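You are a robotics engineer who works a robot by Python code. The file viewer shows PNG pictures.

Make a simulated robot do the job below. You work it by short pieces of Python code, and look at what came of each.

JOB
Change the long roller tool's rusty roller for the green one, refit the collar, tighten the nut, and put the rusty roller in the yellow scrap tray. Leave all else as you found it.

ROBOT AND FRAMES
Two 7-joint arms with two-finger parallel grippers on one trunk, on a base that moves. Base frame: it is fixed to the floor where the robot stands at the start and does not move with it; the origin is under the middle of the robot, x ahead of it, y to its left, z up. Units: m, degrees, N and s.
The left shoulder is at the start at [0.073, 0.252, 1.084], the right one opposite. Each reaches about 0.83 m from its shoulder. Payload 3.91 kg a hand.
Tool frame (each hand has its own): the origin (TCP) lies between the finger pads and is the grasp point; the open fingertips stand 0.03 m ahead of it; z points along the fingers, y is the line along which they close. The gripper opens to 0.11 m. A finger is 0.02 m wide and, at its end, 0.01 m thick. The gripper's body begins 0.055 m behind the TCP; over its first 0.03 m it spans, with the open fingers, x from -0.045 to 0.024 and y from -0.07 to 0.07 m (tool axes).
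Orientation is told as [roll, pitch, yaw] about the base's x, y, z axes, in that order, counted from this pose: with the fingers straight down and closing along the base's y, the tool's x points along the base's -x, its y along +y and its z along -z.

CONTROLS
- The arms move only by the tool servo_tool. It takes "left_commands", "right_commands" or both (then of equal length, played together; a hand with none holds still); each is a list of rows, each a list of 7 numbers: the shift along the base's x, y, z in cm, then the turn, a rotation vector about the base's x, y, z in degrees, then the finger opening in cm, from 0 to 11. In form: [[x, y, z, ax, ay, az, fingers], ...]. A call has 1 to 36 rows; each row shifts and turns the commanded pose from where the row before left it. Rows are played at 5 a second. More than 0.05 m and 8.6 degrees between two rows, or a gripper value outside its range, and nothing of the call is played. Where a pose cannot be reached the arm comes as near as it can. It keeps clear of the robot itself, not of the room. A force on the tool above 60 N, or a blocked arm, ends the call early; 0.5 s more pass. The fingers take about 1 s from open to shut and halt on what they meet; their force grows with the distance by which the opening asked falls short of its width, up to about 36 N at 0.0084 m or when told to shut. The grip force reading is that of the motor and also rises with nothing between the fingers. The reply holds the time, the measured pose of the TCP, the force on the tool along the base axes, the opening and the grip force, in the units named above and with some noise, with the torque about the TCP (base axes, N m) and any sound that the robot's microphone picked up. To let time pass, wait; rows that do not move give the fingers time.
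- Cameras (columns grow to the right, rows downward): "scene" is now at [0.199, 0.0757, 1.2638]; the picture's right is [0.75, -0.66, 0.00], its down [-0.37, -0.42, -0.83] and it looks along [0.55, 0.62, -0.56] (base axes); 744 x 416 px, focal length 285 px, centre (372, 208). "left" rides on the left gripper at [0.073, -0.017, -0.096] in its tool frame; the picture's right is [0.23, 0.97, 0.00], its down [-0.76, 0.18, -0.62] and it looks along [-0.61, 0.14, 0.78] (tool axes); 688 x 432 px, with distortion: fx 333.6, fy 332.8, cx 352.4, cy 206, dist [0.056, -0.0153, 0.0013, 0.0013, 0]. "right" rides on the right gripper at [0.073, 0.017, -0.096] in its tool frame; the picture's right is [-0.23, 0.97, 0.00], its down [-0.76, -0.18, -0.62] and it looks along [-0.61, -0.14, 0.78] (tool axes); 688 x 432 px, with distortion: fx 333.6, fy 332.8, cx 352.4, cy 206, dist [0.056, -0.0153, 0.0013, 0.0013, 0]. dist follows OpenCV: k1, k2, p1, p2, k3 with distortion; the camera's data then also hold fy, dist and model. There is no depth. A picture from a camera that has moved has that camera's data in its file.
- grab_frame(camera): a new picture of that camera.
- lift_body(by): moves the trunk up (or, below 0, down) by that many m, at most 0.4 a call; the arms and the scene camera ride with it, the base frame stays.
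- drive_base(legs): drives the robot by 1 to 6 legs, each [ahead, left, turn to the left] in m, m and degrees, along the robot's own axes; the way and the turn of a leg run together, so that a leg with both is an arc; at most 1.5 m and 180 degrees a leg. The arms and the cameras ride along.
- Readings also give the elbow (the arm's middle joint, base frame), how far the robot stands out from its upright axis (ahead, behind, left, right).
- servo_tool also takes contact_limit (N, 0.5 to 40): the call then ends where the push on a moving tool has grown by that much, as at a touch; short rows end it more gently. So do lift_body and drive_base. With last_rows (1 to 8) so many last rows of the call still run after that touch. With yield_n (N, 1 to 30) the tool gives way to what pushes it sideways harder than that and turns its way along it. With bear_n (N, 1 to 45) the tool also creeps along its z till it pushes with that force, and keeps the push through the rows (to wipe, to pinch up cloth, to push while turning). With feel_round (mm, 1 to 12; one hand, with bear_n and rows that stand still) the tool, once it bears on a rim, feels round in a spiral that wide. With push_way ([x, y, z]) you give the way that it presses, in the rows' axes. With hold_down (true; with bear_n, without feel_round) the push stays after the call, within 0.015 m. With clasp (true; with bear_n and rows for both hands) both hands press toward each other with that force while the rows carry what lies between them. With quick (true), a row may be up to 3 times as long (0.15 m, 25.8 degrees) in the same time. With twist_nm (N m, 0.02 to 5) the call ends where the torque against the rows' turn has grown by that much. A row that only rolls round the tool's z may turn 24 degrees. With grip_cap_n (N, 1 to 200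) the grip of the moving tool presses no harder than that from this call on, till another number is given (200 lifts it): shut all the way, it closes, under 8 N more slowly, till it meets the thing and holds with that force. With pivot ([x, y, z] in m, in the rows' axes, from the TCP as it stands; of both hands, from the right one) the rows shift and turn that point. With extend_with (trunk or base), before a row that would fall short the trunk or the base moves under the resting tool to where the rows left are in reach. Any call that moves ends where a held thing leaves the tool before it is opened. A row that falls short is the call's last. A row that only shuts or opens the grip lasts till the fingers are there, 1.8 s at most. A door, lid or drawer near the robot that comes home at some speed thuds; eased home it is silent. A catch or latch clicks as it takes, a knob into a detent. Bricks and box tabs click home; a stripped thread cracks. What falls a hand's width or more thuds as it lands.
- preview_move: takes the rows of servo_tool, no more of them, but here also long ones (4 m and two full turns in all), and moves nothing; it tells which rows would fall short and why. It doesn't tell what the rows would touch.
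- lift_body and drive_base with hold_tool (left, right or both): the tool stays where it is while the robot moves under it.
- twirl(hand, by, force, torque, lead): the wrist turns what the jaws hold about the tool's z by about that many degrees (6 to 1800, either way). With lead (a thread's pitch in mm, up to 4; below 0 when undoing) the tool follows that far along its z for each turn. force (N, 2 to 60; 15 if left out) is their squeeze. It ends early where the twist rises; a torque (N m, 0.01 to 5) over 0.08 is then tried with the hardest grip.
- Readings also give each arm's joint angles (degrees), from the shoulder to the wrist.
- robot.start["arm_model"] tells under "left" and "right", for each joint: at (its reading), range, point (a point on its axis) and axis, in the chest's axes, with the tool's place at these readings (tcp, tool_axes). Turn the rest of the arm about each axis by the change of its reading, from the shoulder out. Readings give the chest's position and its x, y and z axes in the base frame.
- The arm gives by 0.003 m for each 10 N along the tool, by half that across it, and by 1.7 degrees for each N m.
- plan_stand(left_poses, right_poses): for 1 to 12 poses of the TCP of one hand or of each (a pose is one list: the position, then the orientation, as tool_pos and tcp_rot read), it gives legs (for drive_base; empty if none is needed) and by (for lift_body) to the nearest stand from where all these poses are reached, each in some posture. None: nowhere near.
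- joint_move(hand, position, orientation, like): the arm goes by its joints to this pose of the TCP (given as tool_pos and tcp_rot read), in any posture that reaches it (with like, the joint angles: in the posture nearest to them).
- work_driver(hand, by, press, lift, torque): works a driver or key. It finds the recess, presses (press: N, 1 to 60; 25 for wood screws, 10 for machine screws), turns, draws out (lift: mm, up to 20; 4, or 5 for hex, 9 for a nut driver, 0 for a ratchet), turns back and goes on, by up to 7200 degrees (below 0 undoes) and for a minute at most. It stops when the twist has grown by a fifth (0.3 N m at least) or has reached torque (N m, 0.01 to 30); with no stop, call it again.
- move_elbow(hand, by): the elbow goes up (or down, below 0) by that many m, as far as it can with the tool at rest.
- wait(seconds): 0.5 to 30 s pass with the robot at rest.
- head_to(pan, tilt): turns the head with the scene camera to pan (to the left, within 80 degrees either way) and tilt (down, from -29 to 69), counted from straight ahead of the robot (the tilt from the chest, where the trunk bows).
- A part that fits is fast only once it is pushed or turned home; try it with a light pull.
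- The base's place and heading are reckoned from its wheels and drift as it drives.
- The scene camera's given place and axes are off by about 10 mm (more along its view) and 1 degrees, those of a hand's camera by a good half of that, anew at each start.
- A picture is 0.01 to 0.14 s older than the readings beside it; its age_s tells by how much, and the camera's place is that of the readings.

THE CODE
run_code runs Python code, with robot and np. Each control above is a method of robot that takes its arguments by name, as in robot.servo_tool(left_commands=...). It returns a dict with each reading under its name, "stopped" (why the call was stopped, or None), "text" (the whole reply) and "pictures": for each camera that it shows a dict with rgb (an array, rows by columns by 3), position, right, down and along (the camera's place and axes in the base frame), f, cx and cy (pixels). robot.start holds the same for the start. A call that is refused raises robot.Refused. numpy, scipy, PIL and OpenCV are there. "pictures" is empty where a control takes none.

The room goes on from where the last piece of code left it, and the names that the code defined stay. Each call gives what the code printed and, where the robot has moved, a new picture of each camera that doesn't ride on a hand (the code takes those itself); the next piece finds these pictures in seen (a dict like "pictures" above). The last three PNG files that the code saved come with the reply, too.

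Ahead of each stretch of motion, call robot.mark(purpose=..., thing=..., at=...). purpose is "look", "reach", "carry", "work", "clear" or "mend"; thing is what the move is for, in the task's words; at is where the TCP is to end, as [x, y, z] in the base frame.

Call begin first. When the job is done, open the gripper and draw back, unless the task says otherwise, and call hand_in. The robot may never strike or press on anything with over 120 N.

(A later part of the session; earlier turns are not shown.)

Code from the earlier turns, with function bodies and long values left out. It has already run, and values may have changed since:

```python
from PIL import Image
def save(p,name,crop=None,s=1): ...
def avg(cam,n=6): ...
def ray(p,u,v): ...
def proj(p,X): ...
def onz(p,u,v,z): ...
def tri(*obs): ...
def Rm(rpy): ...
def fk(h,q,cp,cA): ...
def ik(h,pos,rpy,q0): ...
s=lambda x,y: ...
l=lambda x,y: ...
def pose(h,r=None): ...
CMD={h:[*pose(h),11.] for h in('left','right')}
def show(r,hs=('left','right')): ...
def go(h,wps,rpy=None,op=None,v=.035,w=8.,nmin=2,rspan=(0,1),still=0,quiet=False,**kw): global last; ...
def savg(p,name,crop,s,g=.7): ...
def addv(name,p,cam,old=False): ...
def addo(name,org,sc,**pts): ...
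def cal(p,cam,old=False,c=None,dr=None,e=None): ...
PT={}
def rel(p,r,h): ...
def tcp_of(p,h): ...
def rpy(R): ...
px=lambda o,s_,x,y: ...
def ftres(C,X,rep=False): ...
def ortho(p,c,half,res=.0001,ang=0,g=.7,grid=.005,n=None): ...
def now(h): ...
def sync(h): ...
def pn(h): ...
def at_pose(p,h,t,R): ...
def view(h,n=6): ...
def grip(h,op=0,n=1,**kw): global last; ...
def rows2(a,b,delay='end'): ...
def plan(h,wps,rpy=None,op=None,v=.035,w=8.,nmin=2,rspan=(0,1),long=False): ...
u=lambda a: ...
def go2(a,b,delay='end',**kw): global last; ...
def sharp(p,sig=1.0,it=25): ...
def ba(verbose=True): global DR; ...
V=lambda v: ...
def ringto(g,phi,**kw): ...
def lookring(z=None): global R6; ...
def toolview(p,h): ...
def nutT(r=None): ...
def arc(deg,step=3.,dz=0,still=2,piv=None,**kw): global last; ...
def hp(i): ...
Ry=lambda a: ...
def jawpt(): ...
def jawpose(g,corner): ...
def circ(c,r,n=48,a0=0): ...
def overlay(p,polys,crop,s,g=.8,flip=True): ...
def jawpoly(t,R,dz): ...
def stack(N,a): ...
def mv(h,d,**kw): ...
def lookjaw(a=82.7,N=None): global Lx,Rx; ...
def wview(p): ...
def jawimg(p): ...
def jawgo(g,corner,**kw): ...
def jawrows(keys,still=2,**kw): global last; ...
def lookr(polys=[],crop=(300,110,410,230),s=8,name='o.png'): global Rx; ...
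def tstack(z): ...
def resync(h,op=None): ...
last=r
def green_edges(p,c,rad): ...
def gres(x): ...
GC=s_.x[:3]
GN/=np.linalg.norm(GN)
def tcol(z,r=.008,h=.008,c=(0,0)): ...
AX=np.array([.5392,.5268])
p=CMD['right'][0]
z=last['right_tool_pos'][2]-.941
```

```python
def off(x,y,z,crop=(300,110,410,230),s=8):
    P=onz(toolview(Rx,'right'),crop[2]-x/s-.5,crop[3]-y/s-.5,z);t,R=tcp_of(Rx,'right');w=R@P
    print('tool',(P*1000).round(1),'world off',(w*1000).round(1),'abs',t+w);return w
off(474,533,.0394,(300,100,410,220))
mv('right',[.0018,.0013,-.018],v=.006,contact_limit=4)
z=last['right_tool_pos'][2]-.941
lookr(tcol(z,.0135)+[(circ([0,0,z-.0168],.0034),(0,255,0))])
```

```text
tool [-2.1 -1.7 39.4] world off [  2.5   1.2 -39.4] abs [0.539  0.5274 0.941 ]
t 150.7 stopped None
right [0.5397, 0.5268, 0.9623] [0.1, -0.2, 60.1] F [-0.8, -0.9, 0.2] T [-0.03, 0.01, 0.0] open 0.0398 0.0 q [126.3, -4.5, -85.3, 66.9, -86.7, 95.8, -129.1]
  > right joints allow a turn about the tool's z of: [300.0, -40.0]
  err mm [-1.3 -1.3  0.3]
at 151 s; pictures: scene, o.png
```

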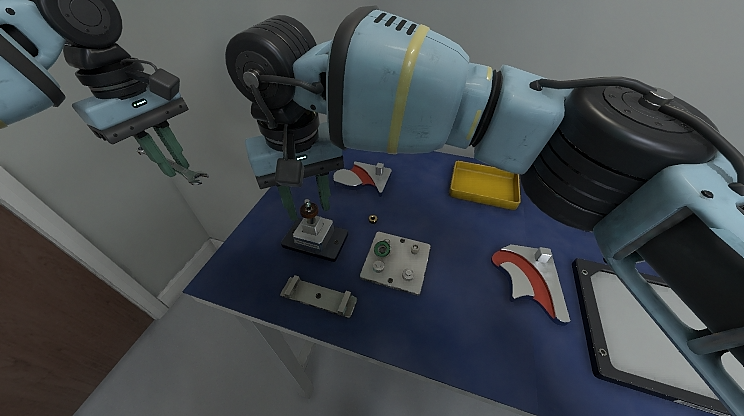

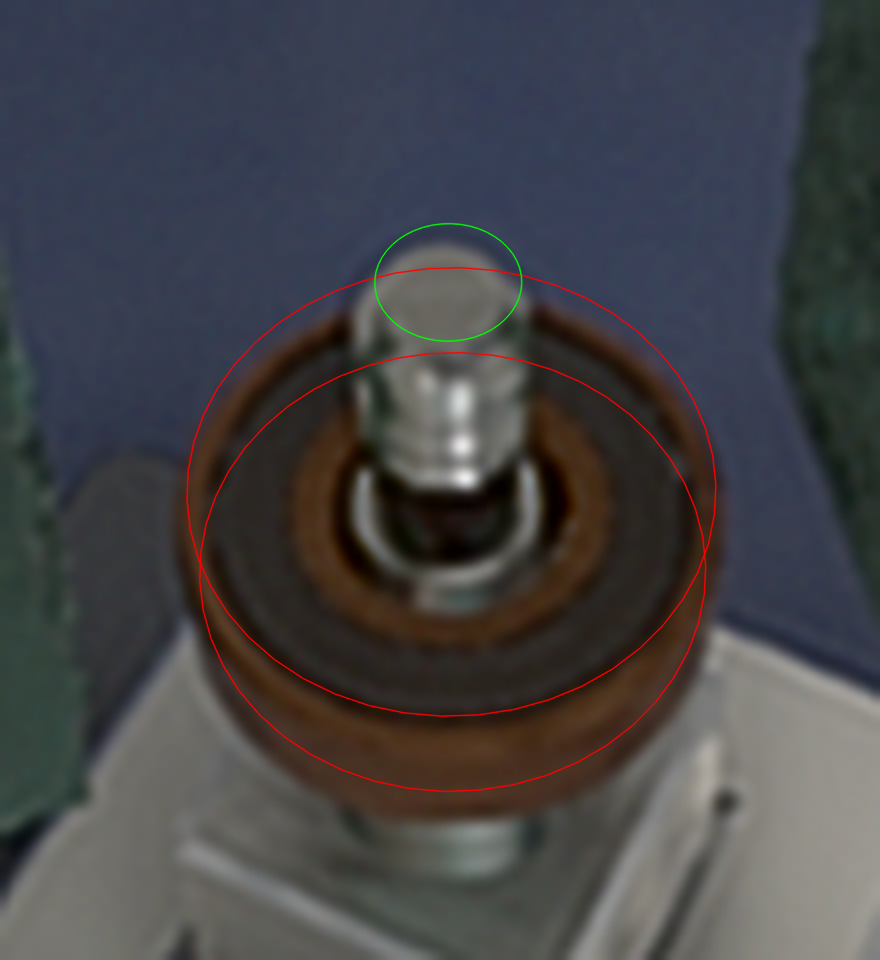

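```python
RR0=Rx
mv('right',[-.0004,-.0005,0],op=0,still=3,grip_cap_n=20);ROLG=pose('right')[0]
lookr(tcol(.022,.014),name='o1.png',s=6);RR1=Rx
robot.mark(purpose='carry',thing='rusty roller',at=[.5712,.3593,.905])
mv('right',[0,0,.011],v=.004,contact_limit=6)
lookr(tcol(.022,.014),s=6);RR2=Rx
```

```text
t 152.5 stopped None
right [0.5397, 0.5271, 0.9623] [0.1, -0.2, 60.1] F [1.2, -0.1, 0.2] T [0.0, -0.02, -0.01] open 0.0271 18.1 q [126.3, -4.6, -85.3, 66.8, -86.7, 95.8, -129.2]
  > left_mean force: [0.02, 0.11, -0.67]
  > right_mean force: [-0.25, -0.02, -0.24]
  > right joints allow a turn about the tool's z of: [300.0, -40.0]
  err mm [-0.9 -0.5  0.3]
t 153.7 stopped None
right [0.5399, 0.5275, 0.973] [0.1, -0.2, 60.1] F [-0.2, -0.7, -1.1] T [-0.03, 0.01, 0.0] open 0.0271 17.0 q [127.2, -4.6, -84.7, 66.7, -86.1, 96.7, -129.1]
  > right joints allow a turn about the tool's z of: [300.0, -40.0]
  err mm [-0.7 -0.1  0. ]
at 154 s; pictures: scene, o1.png, o.png
```

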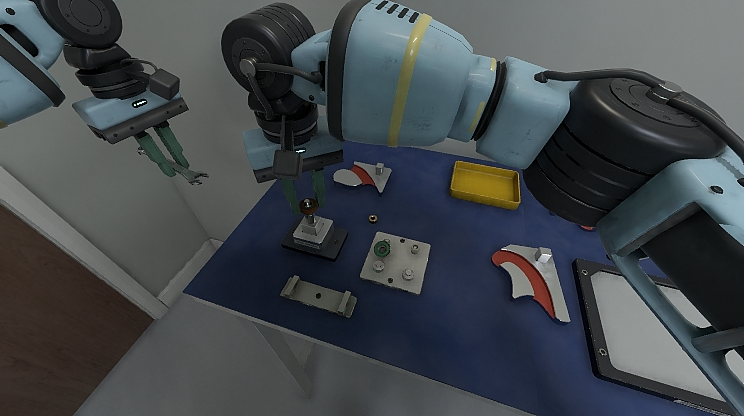

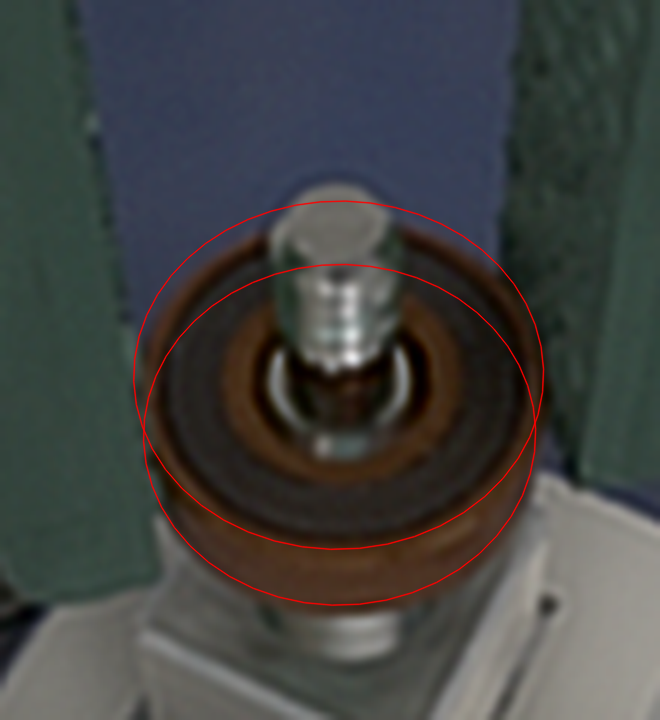

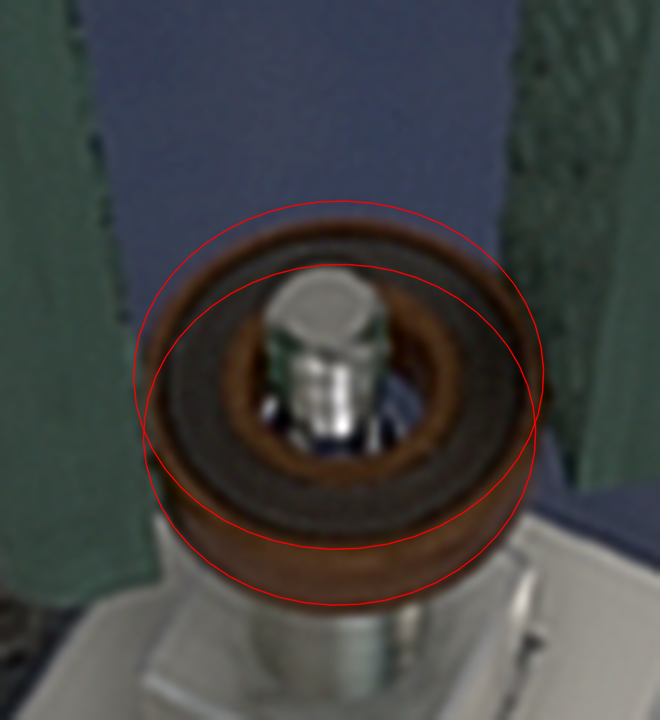

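```python
CMD['right'][0]=CMD['right'][0]+[-.0009,-.0005,0]
p=CMD['right'][0];pa=PT['pegA']
go('right',[p+[-.0004,0,.034],[.565,.39,.995],[pa[0]+.0005,pa[1],.95],[pa[0]+.0005,pa[1],.918]],v=.026,still=1)
z=last['right_tool_pos'][2]-.8785
lookr(tcol(.023,.014)+[(circ([0,0,z],.00425),(0,255,0)),(circ([0,0,z+.004],.009),(0,255,0)),(circ([0,0,z+.0105],.009),(0,255,0))],crop=(300,100,410,220))
t,R=tcp_of(Rx,'right');print(pa-t)
```

```text
t 156.5 stopped None
right [0.5709, 0.3589, 0.9163] [0.1, -0.2, 60.1] F [-0.7, -0.2, -1.6] T [-0.04, -0.04, -0.01] open 0.0271 18.1 q [120.7, 25.5, -85.9, 110.6, -88.8, 93.6, -115.9]
  > right joints allow a turn about the tool's z of: [290.0, -50.0]
  err mm [-0.8 -0.4 -1.7]
[ 0.0003  0.0002 -0.0379]
at 157 s; pictures: scene, o.png
```

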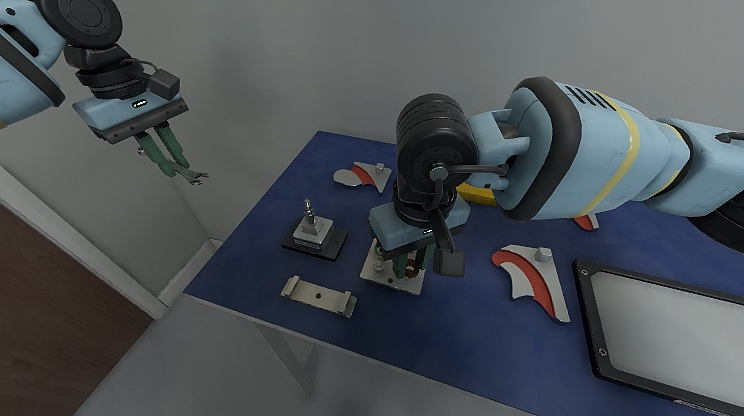

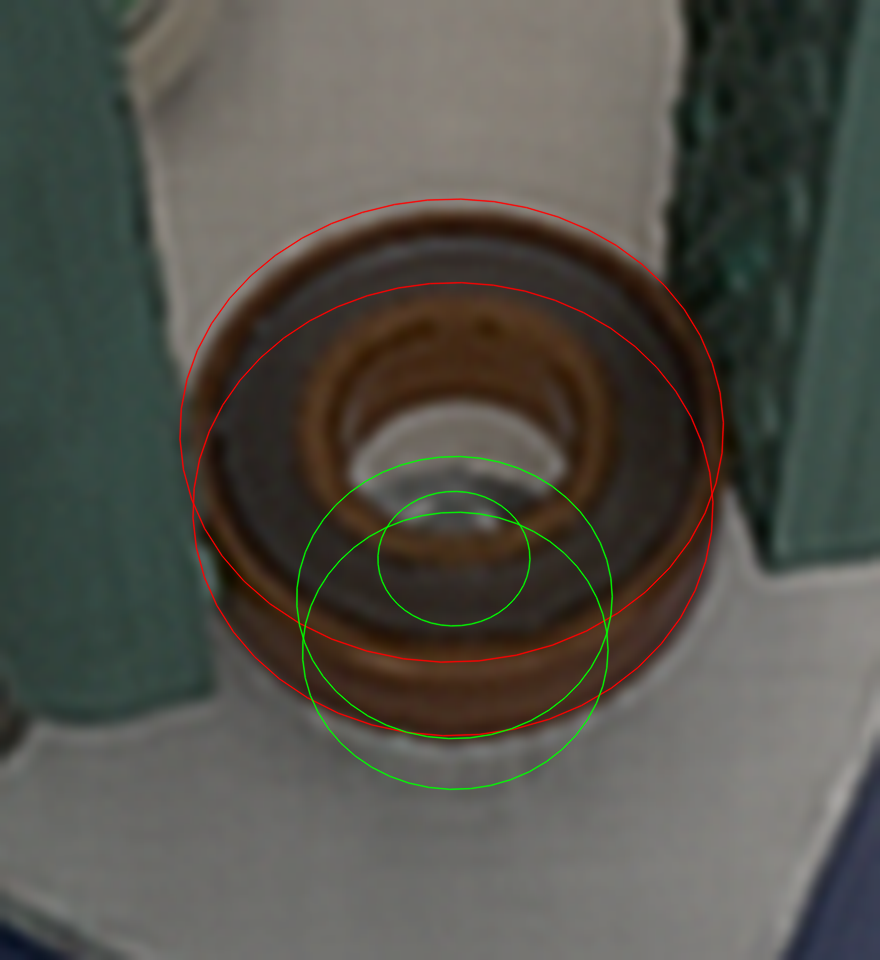

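```python
mv('right',[0,0,-.0125],v=.003,contact_limit=3)
lookr(tcol(.023,.014),s=5)
```

```text
t 157.9 stopped None
right [0.5716, 0.36, 0.9059] [0.1, -0.2, 60.1] F [1.1, -0.2, -0.2] T [-0.02, 0.04, -0.02] open 0.0271 17.6 q [119.6, 25.5, -86.7, 110.6, -90.2, 92.8, -115.9]
  > right joints allow a turn about the tool's z of: [280.0, -50.0]
  err mm [-0.1  0.7  0.4]
at 158 s; pictures: scene, o.png
```

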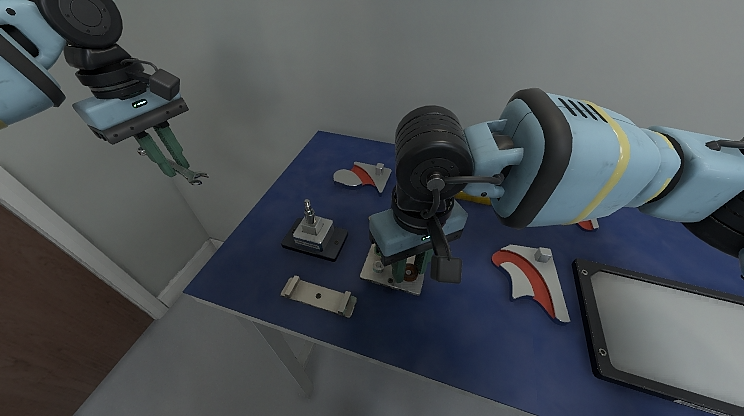

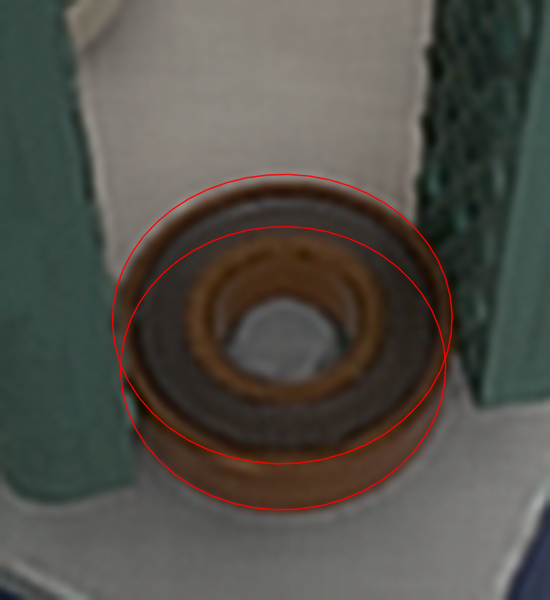

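```python
robot.mark(purpose='clear',thing='rusty roller',at=[.5715,.3595,.93])
mv('right',[0,0,-.0005],op=4.0,still=1,quiet=True);RUSTP=np.array([.5715,.3597,.905])
lookr(tcol(.023,.014),s=4,name='o1.png')
zt=-GN;yt=np.cross([0,0,1.],GN);yt/=-np.linalg.norm(yt);RG=np.stack([np.cross(yt,zt),yt,zt],1);print(rpy(RG))
GT=GC+GN*.0225
robot.mark(purpose='reach',thing='green roller',at=GT.tolist())
p=CMD['right'][0]
go('right',[p+[0,0,.028],GT+GN*.034,GT+GN*.02],RG,v=.02,w=7,rspan=(.15,1),still=1)
lookr(tcol(.0425,.014)+[(circ([0,0,.0425],.006),(255,0,0)),(circ([0,0,.0505],.006),(0,255,0))],crop=(300,90,410,210));R13=Rx
```

```text
[ -0.     -19.2425   8.3795]
t 162.2 stopped None
right [0.5665, 0.4151, 0.9202] [-0.2, -19.2, 8.2] F [0.2, 0.2, 0.1] T [0.01, 0.05, 0.03] open 0.0405 0.1 q [124.8, 12.4, -91.8, 104.8, -102.5, 98.8, -57.5]
  > right joints allow a turn about the tool's z of: [230.0, -110.0]
  err mm [-1.8  0.3  1.2]
at 162 s; pictures: scene, o1.png, o.png
```

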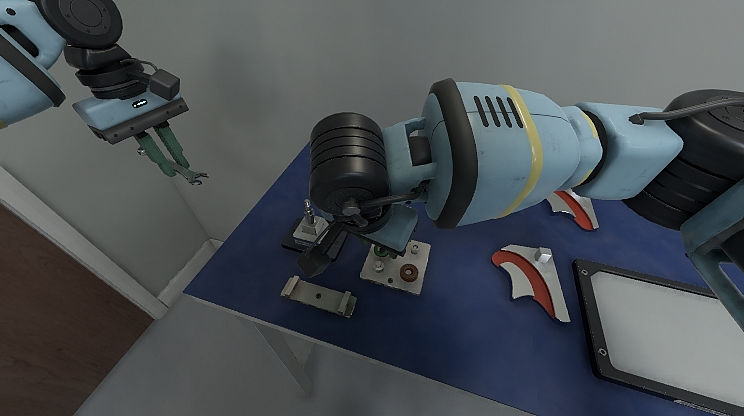

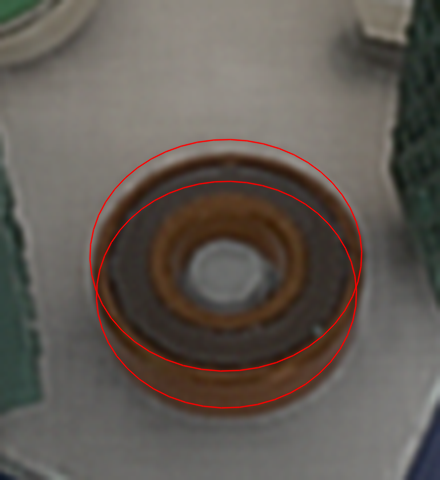

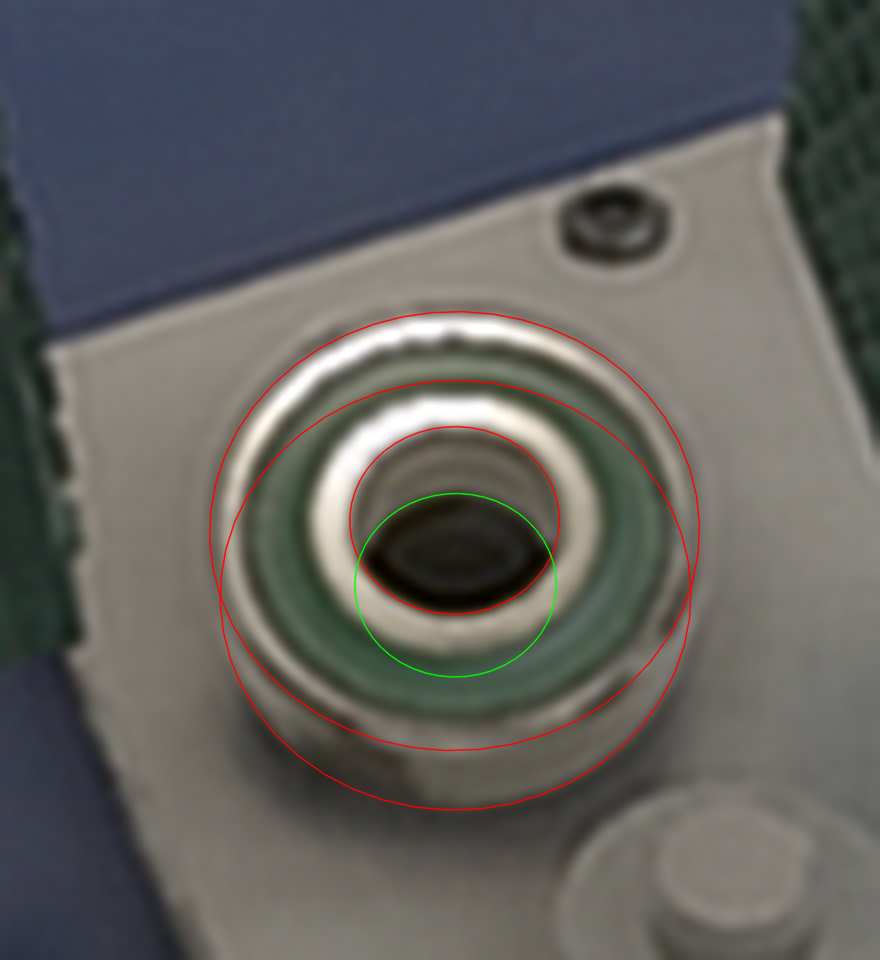

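```python
r=mv('right',-GN*.0205+[-.0006,0,0],v=.006,contact_limit=4)
def troll(z,c=(0,0)): return tcol(z,.014,c=c)+[(circ([*c,z],.006),(255,0,0)),(circ([*c,z+.008],.006),(0,255,0))]
lookr(troll(.0225),name='o1.png',s=6)
if not r['stopped']:
    grip('right',0,grip_cap_n=25);lookr(troll(.0225),s=6)
```

```text
t 163.5 stopped None
right [0.5742, 0.4158, 0.8999] [-0.2, -19.2, 8.2] F [-0.9, -0.3, -0.4] T [-0.01, 0.01, 0.01] open 0.0405 0.1 q [123.2, 12.9, -93.4, 104.2, -104.7, 97.1, -58.2]
  > right joints allow a turn about the tool's z of: [230.0, -110.0]
  err mm [-0.2 -0.   0.3]
t 164.4 stopped None
right [0.5743, 0.4159, 0.8998] [-0.2, -19.2, 8.2] F [-0.2, 0.3, -0.5] T [-0.04, 0.01, -0.02] open 0.0268 22.9 q [123.1, 12.9, -93.4, 104.2, -104.7, 97.1, -58.2]
  > left_mean force: [0.08, -0.02, -0.72]
  > right_mean force: [0.0, -0.05, -0.03]
  > right joints allow a turn about the tool's z of: [230.0, -110.0]
at 164 s; pictures: scene, o1.png, o.png
```

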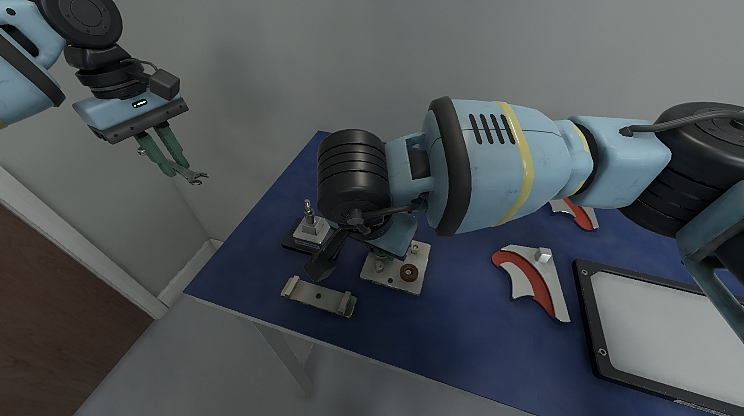

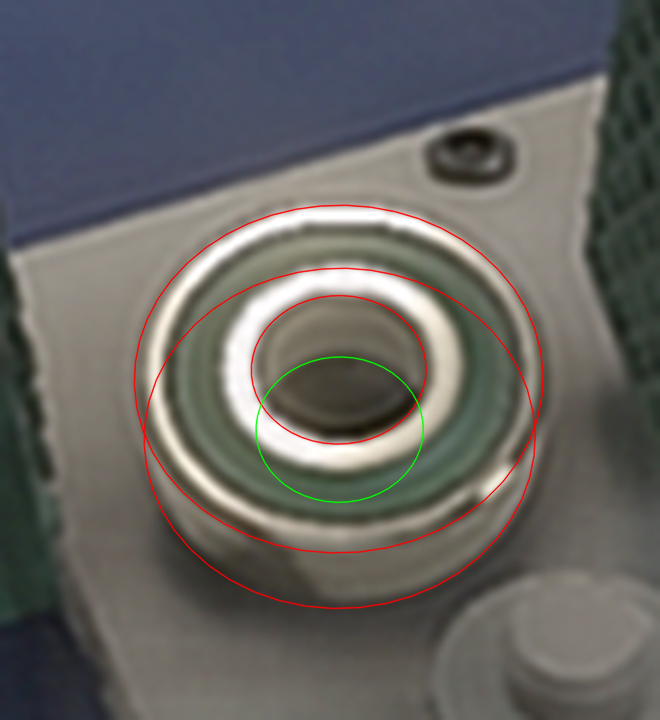

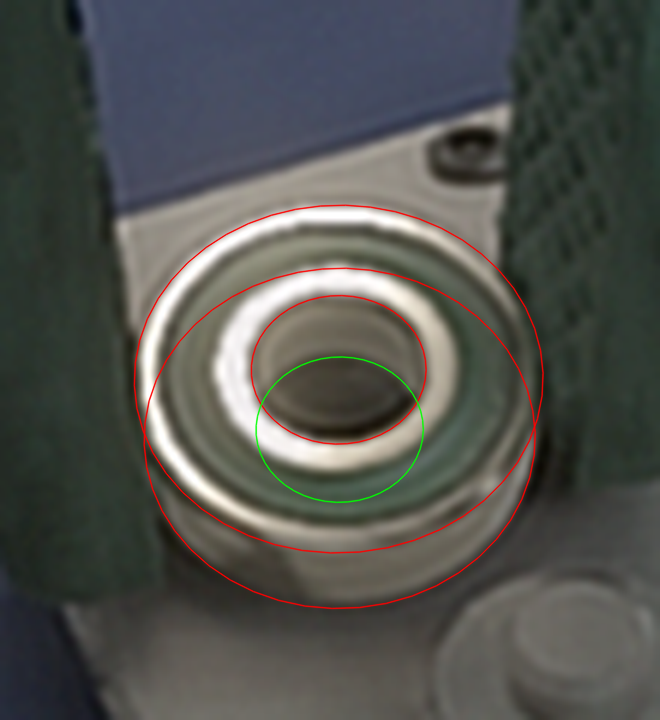

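```python
AX=np.array([.5392,.5272])
robot.mark(purpose='carry',thing='green roller',at=[*AX,.962])
p=CMD['right'][0]
go('right',[p+[-.004,0,.085],[.55,.49,1.012],[*AX,1.012],[*AX,.996]],[0,0,60],v=.024,w=6,rspan=(.08,.9),still=2)
z=last['right_tool_pos'][2]-.9578
lookr(troll(.0225)+[(circ([0,0,z],.0034),(255,255,0)),(circ([0,0,z+.025],.008),(255,255,0))],crop=(300,90,410,210));R14=Rx
S5=avg('scene');savg(S5,'s.png',(285,170,335,240),12,.7)
```

```text
t 168.1 stopped None
right [0.5381, 0.5276, 0.9972] [0.0, -0.3, 59.7] F [0.3, 0.1, -0.2] T [0.03, 0.0, 0.01] open 0.0268 23.3 q [128.2, -5.4, -81.5, 65.1, -86.7, 99.9, -129.2]
  > left_mean force: [0.24, -0.3, -0.84]
  > right_mean force: [-0.5, 0.28, -0.2]
  > right joints allow a turn about the tool's z of: [300.0, -40.0]
  err mm [-1.1  0.4  1.2]
at 168 s; pictures: scene, o.png, s.png
```

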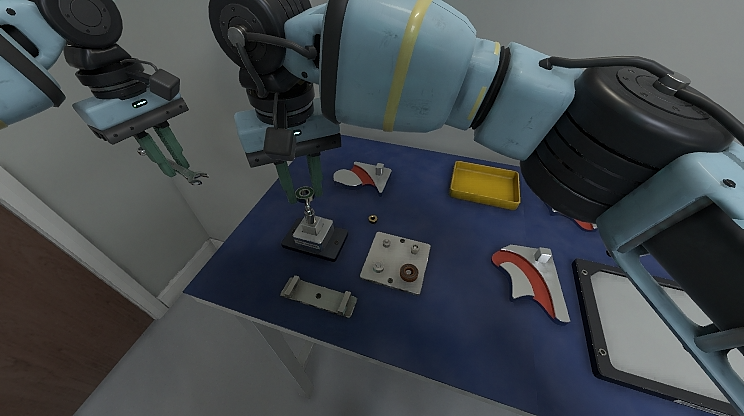

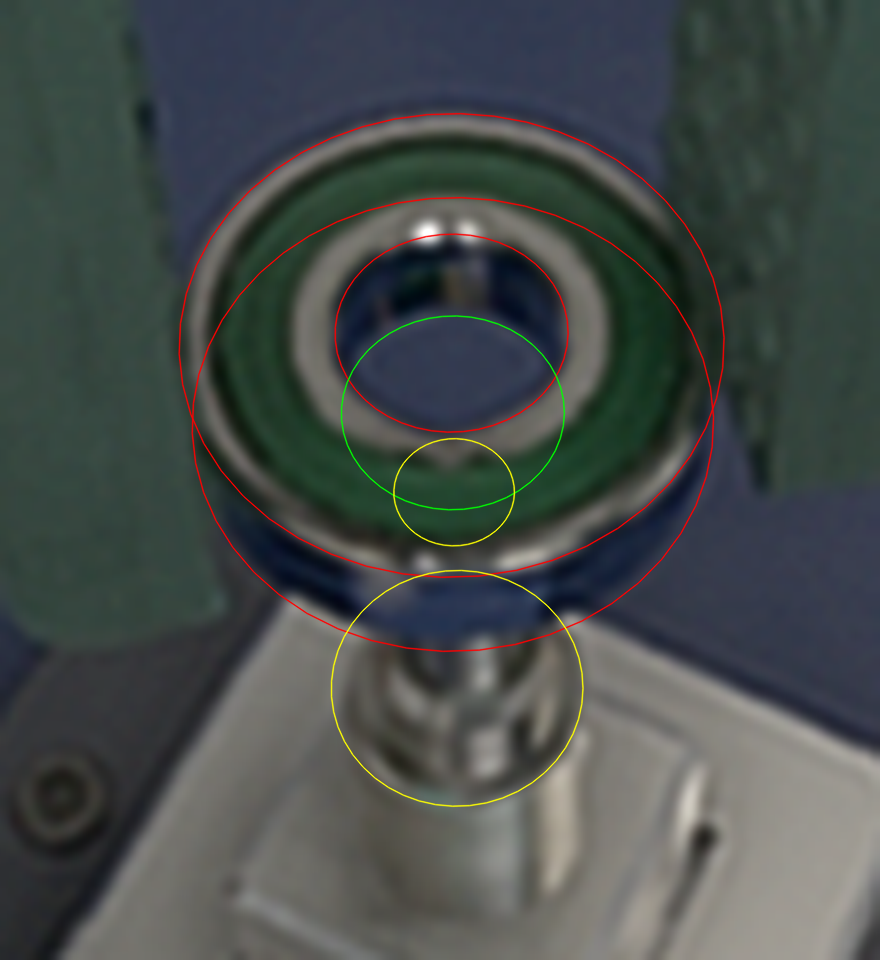

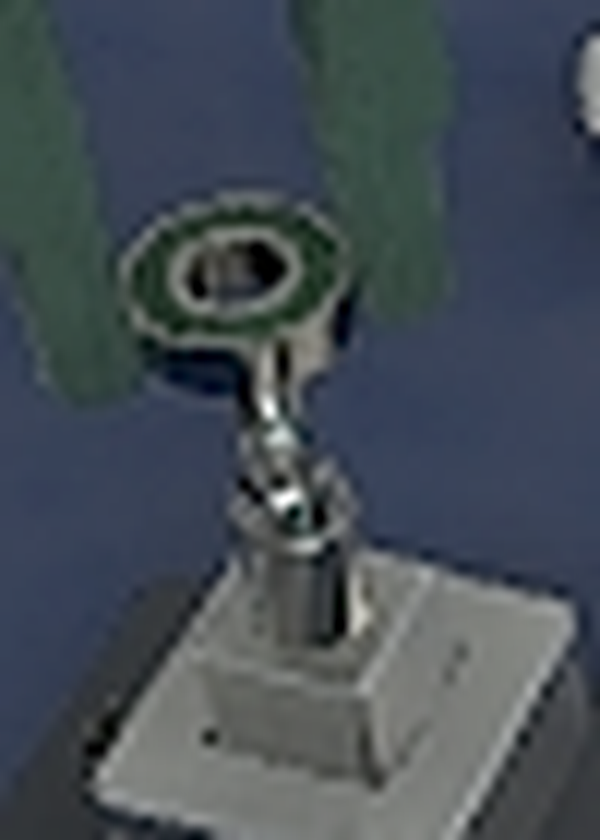

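```python
mv('right',[-.0003,0,-.0235],v=.006,contact_limit=3)
z=last['right_tool_pos'][2]-.9572
lookr(troll(.0225)+[(circ([0,0,z],.003),(255,255,0))])
```

```text
t 169.7 stopped None
right [0.5398, 0.5287, 0.9713] [0.0, -0.3, 59.7] F [0.8, -0.6, -0.1] T [-0.01, 0.01, 0.0] open 0.0268 23.3 q [126.0, -4.9, -82.9, 66.4, -88.1, 97.9, -128.8]
  > right joints allow a turn about the tool's z of: [300.0, -40.0]
  err mm [ 0.9  1.5 -1.2]
at 170 s; pictures: scene, o.png
```

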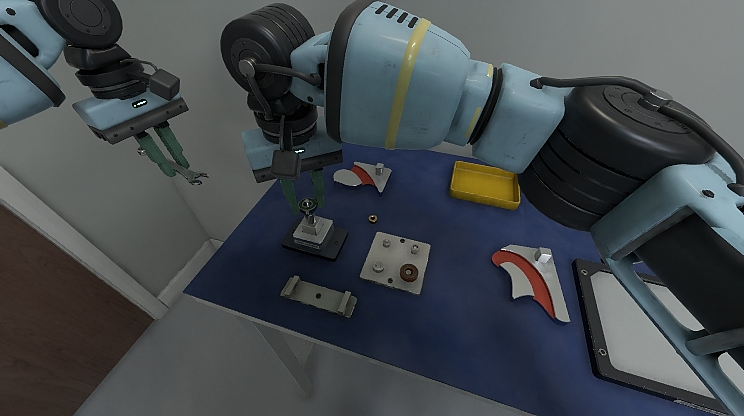

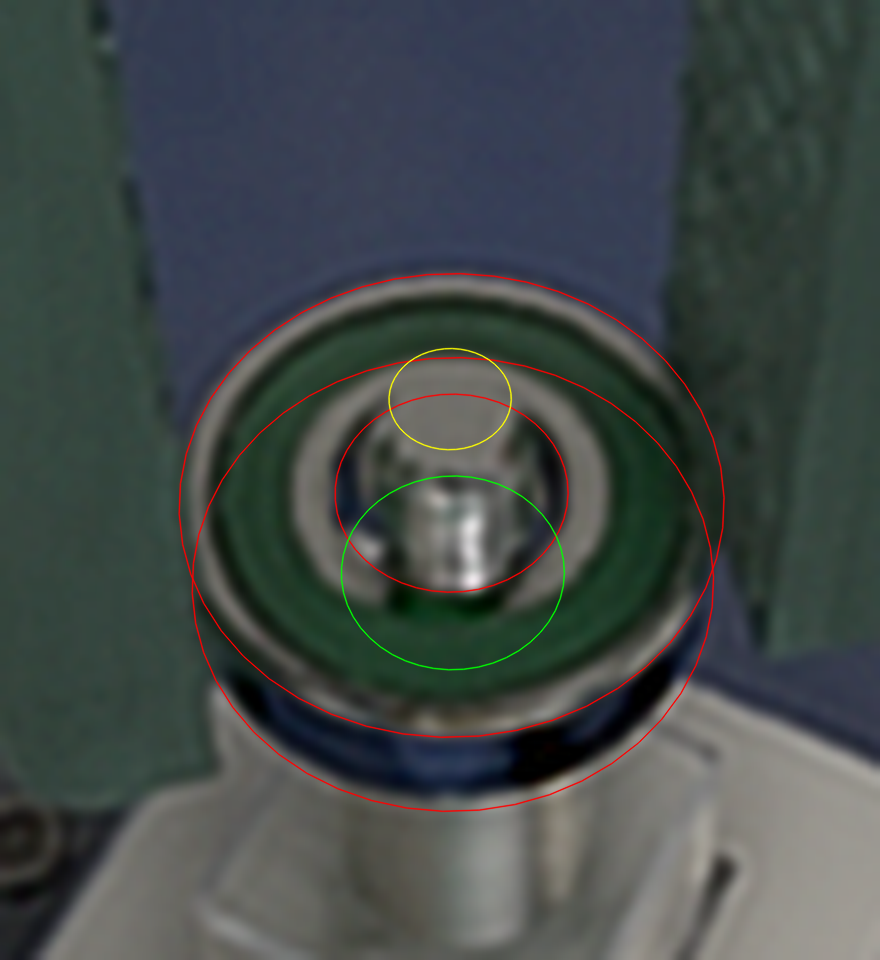

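```python
robot.mark(purpose='work',thing='green roller',at=[*AX,.9615])
p=CMD['right'][0]
go('right',[p+[-.0006,-.0012,-.0018],p+[-.0006,-.0012,-.0135]],v=.0022,contact_limit=9,still=2)
lookr(troll(.0225))
Image.fromarray(overlay(sharp(toolview(RR1,'right'),1.1,20),troll(.0225),(300,110,410,230),8,.7)).save('ref.png')
```

```text
t 172.2 stopped stopped in row 10 (right hand): the force on the tool changed by as much as was asked; the commanded pose now lies on the row's line, as far along as the tool got
right [0.5378, 0.5276, 0.9637] [0.0, -0.3, 59.7] F [1.0, 0.0, 1.1] T [-0.02, -0.01, 0.01] open 0.0268 22.9 q [125.1, -4.6, -83.4, 67.4, -88.5, 97.2, -128.3]
  > right joints allow a turn about the tool's z of: [300.0, -40.0]
  > stopped in row 10 (right hand): the force on the tool changed by as much as was asked; the commanded pose now lies on the row's line, as far along as the tool got
  err mm [-0.5  1.6  4.7]
at 172 s; pictures: scene, o.png, ref.png
```

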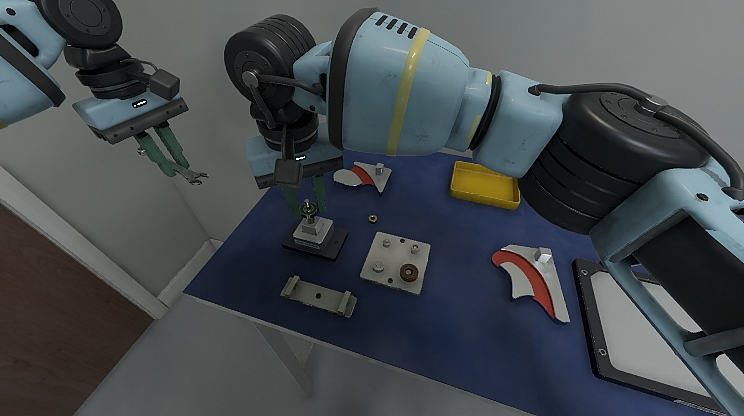

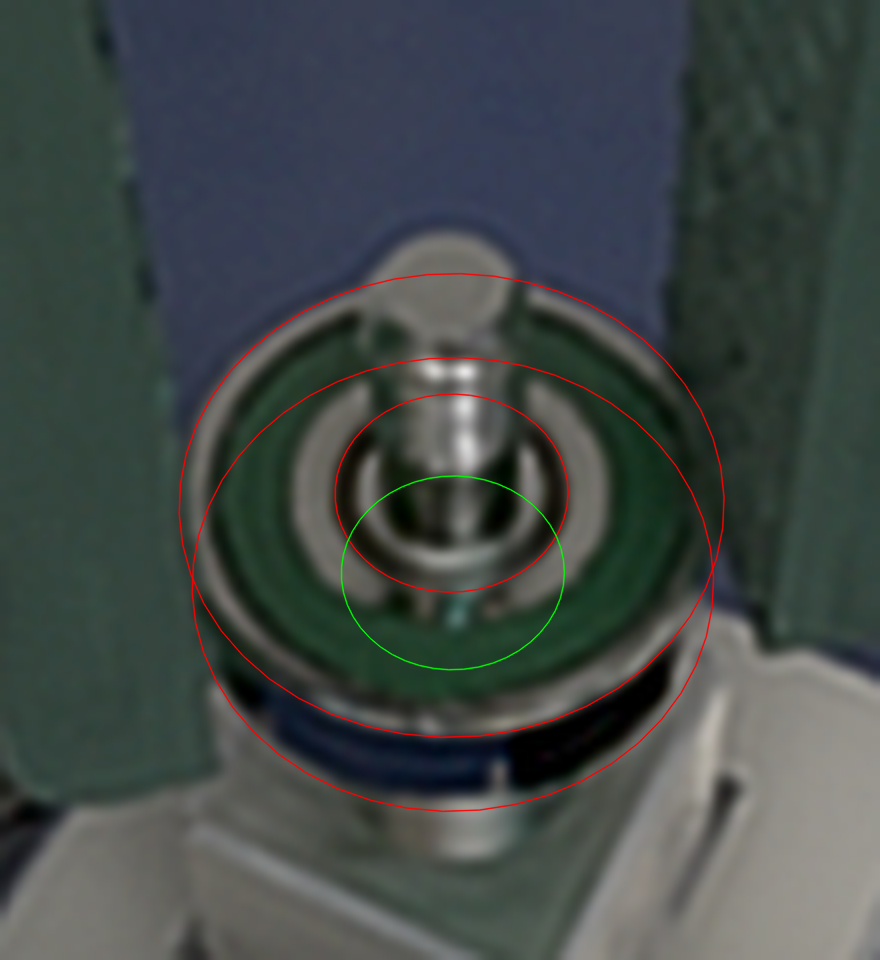

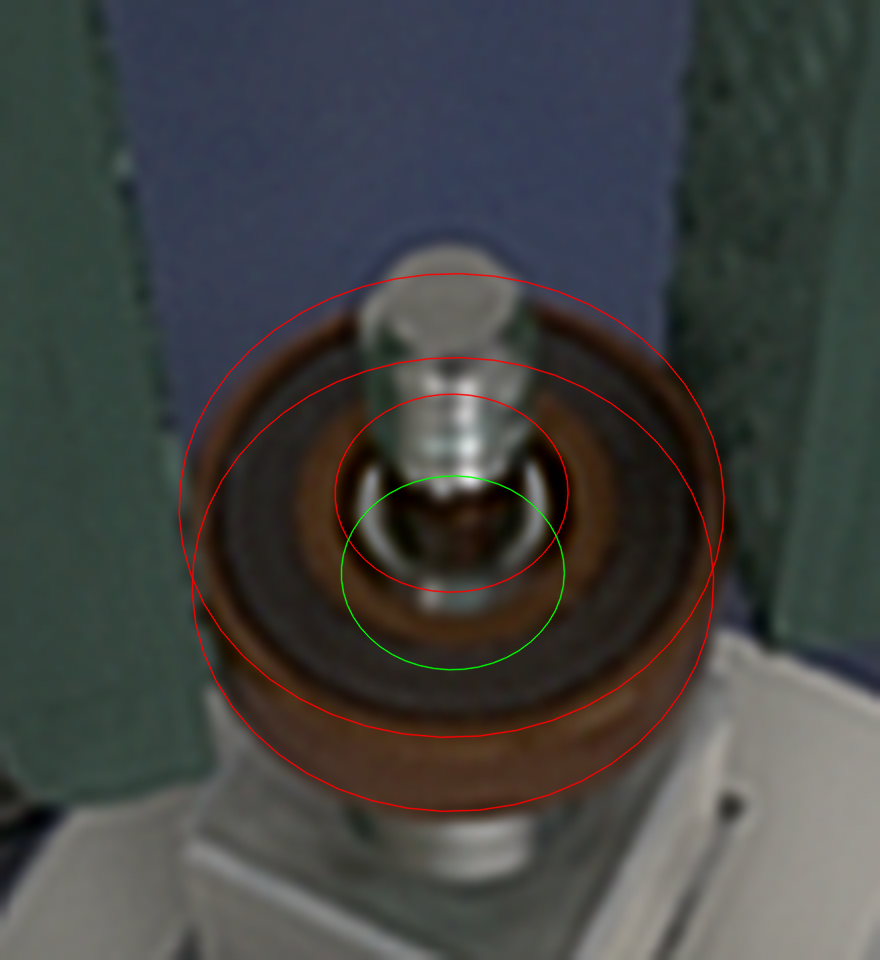

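```python
robot.mark(purpose='clear',thing='green roller',at=[*AX,1.0])
grip('right',3.8);resync('right',3.8);lookr(troll(.0225),s=5,name='o1.png')
robot.mark(purpose='reach',thing='collar',at=[.6353,.4741,.892])
p=CMD['right'][0]
go('right',[p+[0,0,.045],[.625,.48,1.0],[.6353,.4741,.95],[.6353,.4741,.91]],op=3.0,v=.028,still=1)
z=last['right_tool_pos'][2]-.8686
lookr(tcol(z,.0076,.0065),crop=(300,90,410,210))
```

```text
t 172.7 stopped None
right [0.5378, 0.5276, 0.9636] [0.0, -0.3, 59.7] F [0.2, 0.5, 0.7] T [0.02, -0.03, 0.0] open 0.0378 0.1 q [125.1, -4.6, -83.4, 67.3, -88.5, 97.2, -128.3]
  > left_mean force: [-0.07, -0.45, -0.96]
  > right_mean force: [-0.2, -0.17, 0.22]
  > right joints allow a turn about the tool's z of: [300.0, -40.0]
sync [0.5381 0.5278 0.9641] [ 0.052  -0.1874 59.7441]
t 175.2 stopped None
right [0.6355, 0.4747, 0.9104] [0.0, -0.4, 59.7] F [-0.1, 0.3, -0.1] T [0.02, 0.0, 0.0] open 0.0289 0.0 q [119.4, 10.1, -85.4, 74.9, -92.6, 93.6, -135.8]
  > right joints allow a turn about the tool's z of: [310.0, -30.0]
  err mm [0.2 0.6 0.4]
at 175 s; pictures: scene, o1.png, o.png
```

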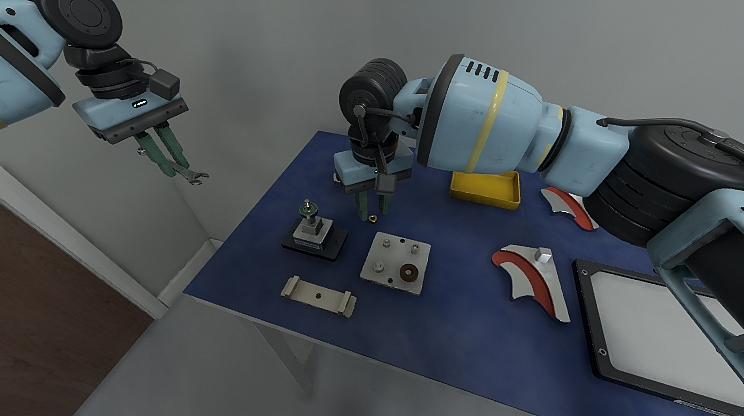

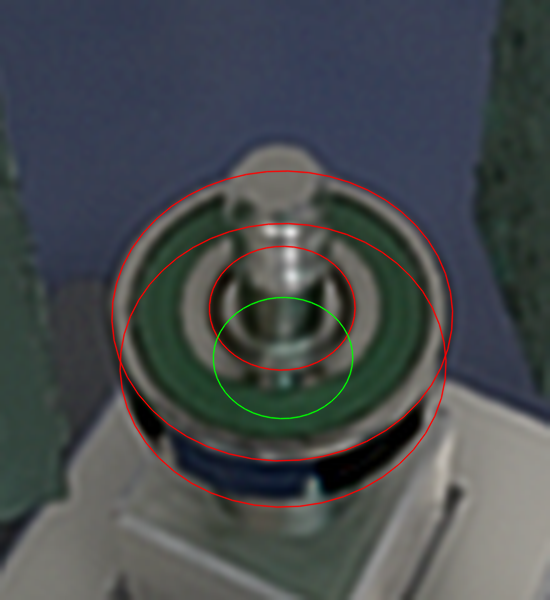

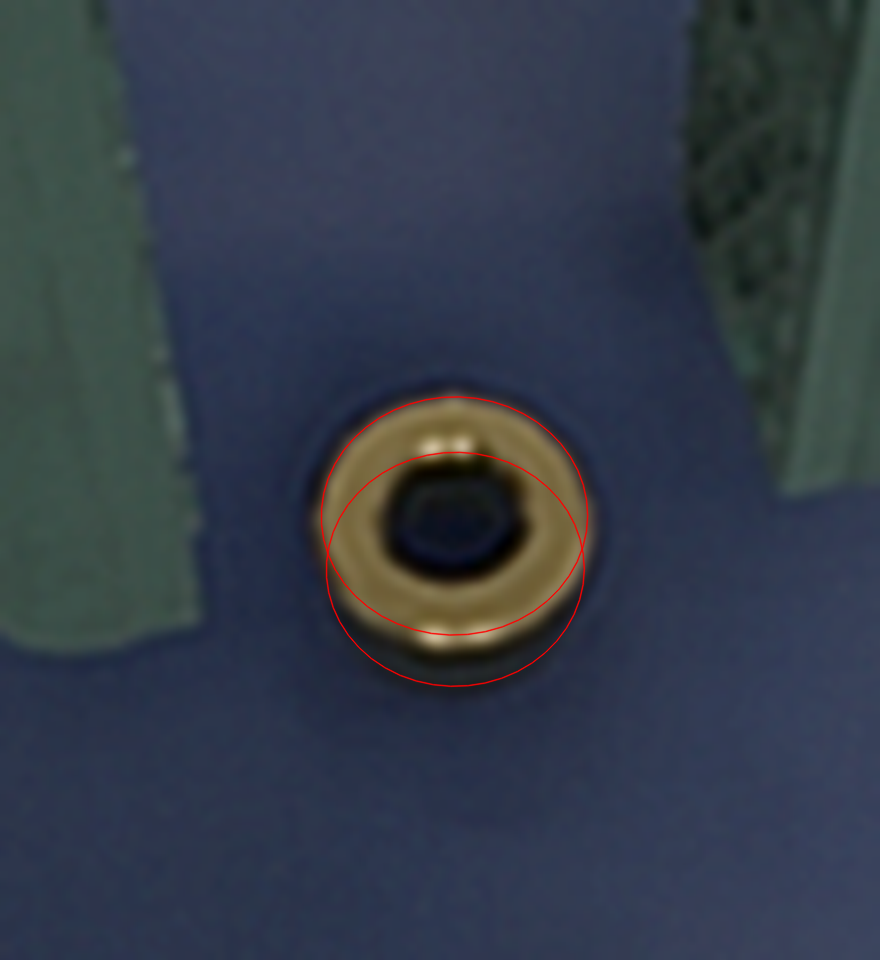

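```python
r=go('right',CMD['right'][0]+[0,0,-.0178],[0,.08,60],v=.006,contact_limit=3)
grip('right',0,grip_cap_n=15);lookr(tcol(.024,.0076,.0065),s=6,name='o1.png')
if .013<last['right_opening']<.017:
    AX=np.array([.5388,.5272])
    robot.mark(purpose='carry',thing='collar',at=[*AX,.972])
    p=CMD['right'][0]
    go('right',[p+[0,0,.06],[.60,.495,1.008],[*AX,1.01],[*AX,.998]],v=.028,still=1)
    mv('right',[0,0,-.006],v=.003,contact_limit=2.5)
    z=last['right_tool_pos'][2]-.941
    lookr(tcol(.024,.0076,.0065)+[(circ([0,0,z],.014),(255,255,0)),(circ([0,0,z],.006),(255,255,0))],crop=(300,100,410,220))
```

```text
t 176.6 stopped None
right [0.6363, 0.473, 0.8896] [0.0, -0.4, 59.7] F [-0.1, -0.1, -0.1] T [-0.02, -0.04, 0.02] open 0.0289 0.2 q [117.9, 10.5, -86.2, 75.4, -93.8, 92.1, -135.8]
  > right joints allow a turn about the tool's z of: [310.0, -30.0]
  err mm [ 1.  -1.1 -2.6]
t 177.9 stopped None
right [0.6365, 0.4726, 0.8913] [0.0, -0.3, 60.1] F [0.6, -0.2, 0.0] T [-0.01, 0.03, 0.0] open 0.0149 13.7 q [117.9, 10.5, -86.2, 75.3, -93.7, 92.1, -136.2]
  > left_mean force: [-0.03, -0.15, -0.97]
  > right_mean force: [0.01, 0.22, -0.1]
  > right joints allow a turn about the tool's z of: [310.0, -30.0]
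t 180.2 stopped None
right [0.5374, 0.5279, 0.9985] [0.1, -0.3, 60.1] F [-0.2, 0.4, -0.3] T [0.02, 0.02, 0.01] open 0.0149 13.1 q [127.9, -5.4, -80.9, 65.2, -87.2, 100.2, -129.5]
  > right joints allow a turn about the tool's z of: [300.0, -40.0]
  err mm [-1.4  0.7  0.5]
t 181.3 stopped None
right [0.5394, 0.5263, 0.9903] [0.1, -0.3, 60.2] F [-0.1, 0.0, 0.4] T [0.02, 0.03, -0.01] open 0.0149 12.9 q [127.3, -5.0, -81.3, 65.9, -87.6, 99.8, -129.2]
  > right joints allow a turn about the tool's z of: [300.0, -40.0]
  err mm [ 0.6 -0.9 -1.7]
at 181 s; pictures: scene, o1.png, o.png
```

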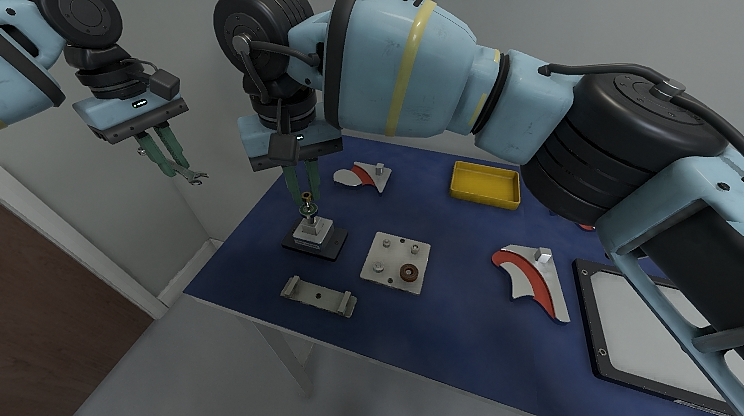

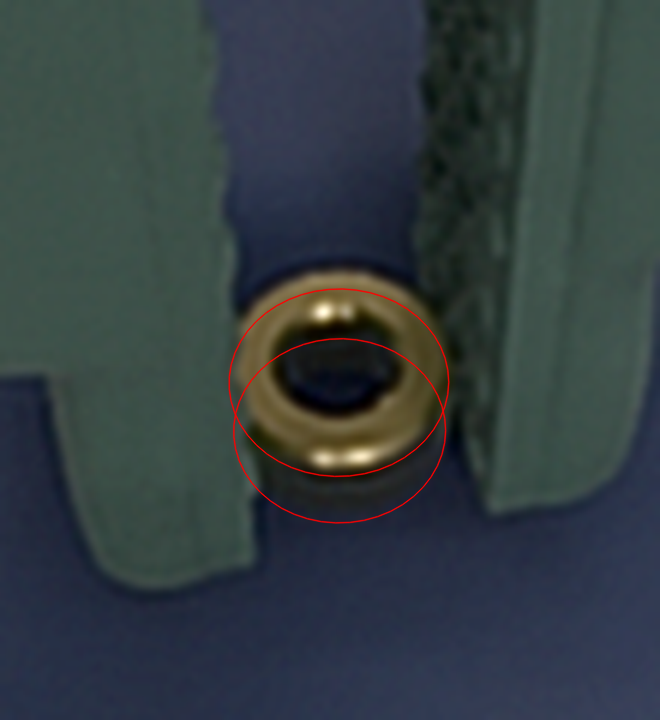

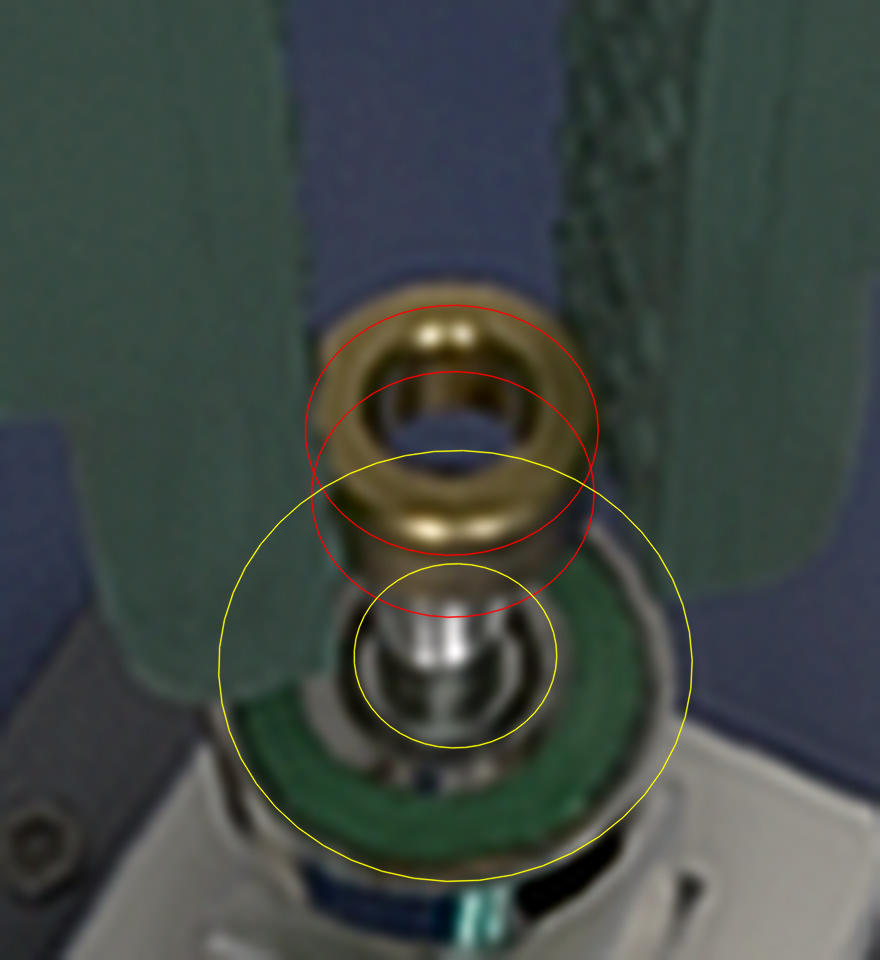

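```python
mv('right',[-.0013,-.0002,-.003],v=.002,contact_limit=2.5)
z=last['right_tool_pos'][2]-.941
lookr(tcol(.0228,.0076,.0065,(-.0005,0))+[(circ([-.0005,0,z],.014),(255,255,0)),(circ([-.0005,0,z],.006),(255,255,0))],crop=(300,100,410,220))
```

```text
t 182.2 stopped None
right [0.5378, 0.5246, 0.9877] [0.1, -0.3, 60.2] F [0.7, -0.3, -0.1] T [-0.01, 0.03, 0.02] open 0.0149 13.7 q [127.0, -4.8, -81.4, 66.7, -87.7, 99.5, -128.7]
  > right joints allow a turn about the tool's z of: [300.0, -40.0]
  err mm [ 0.3 -2.4 -1.3]
at 182 s; pictures: scene, o.png
```

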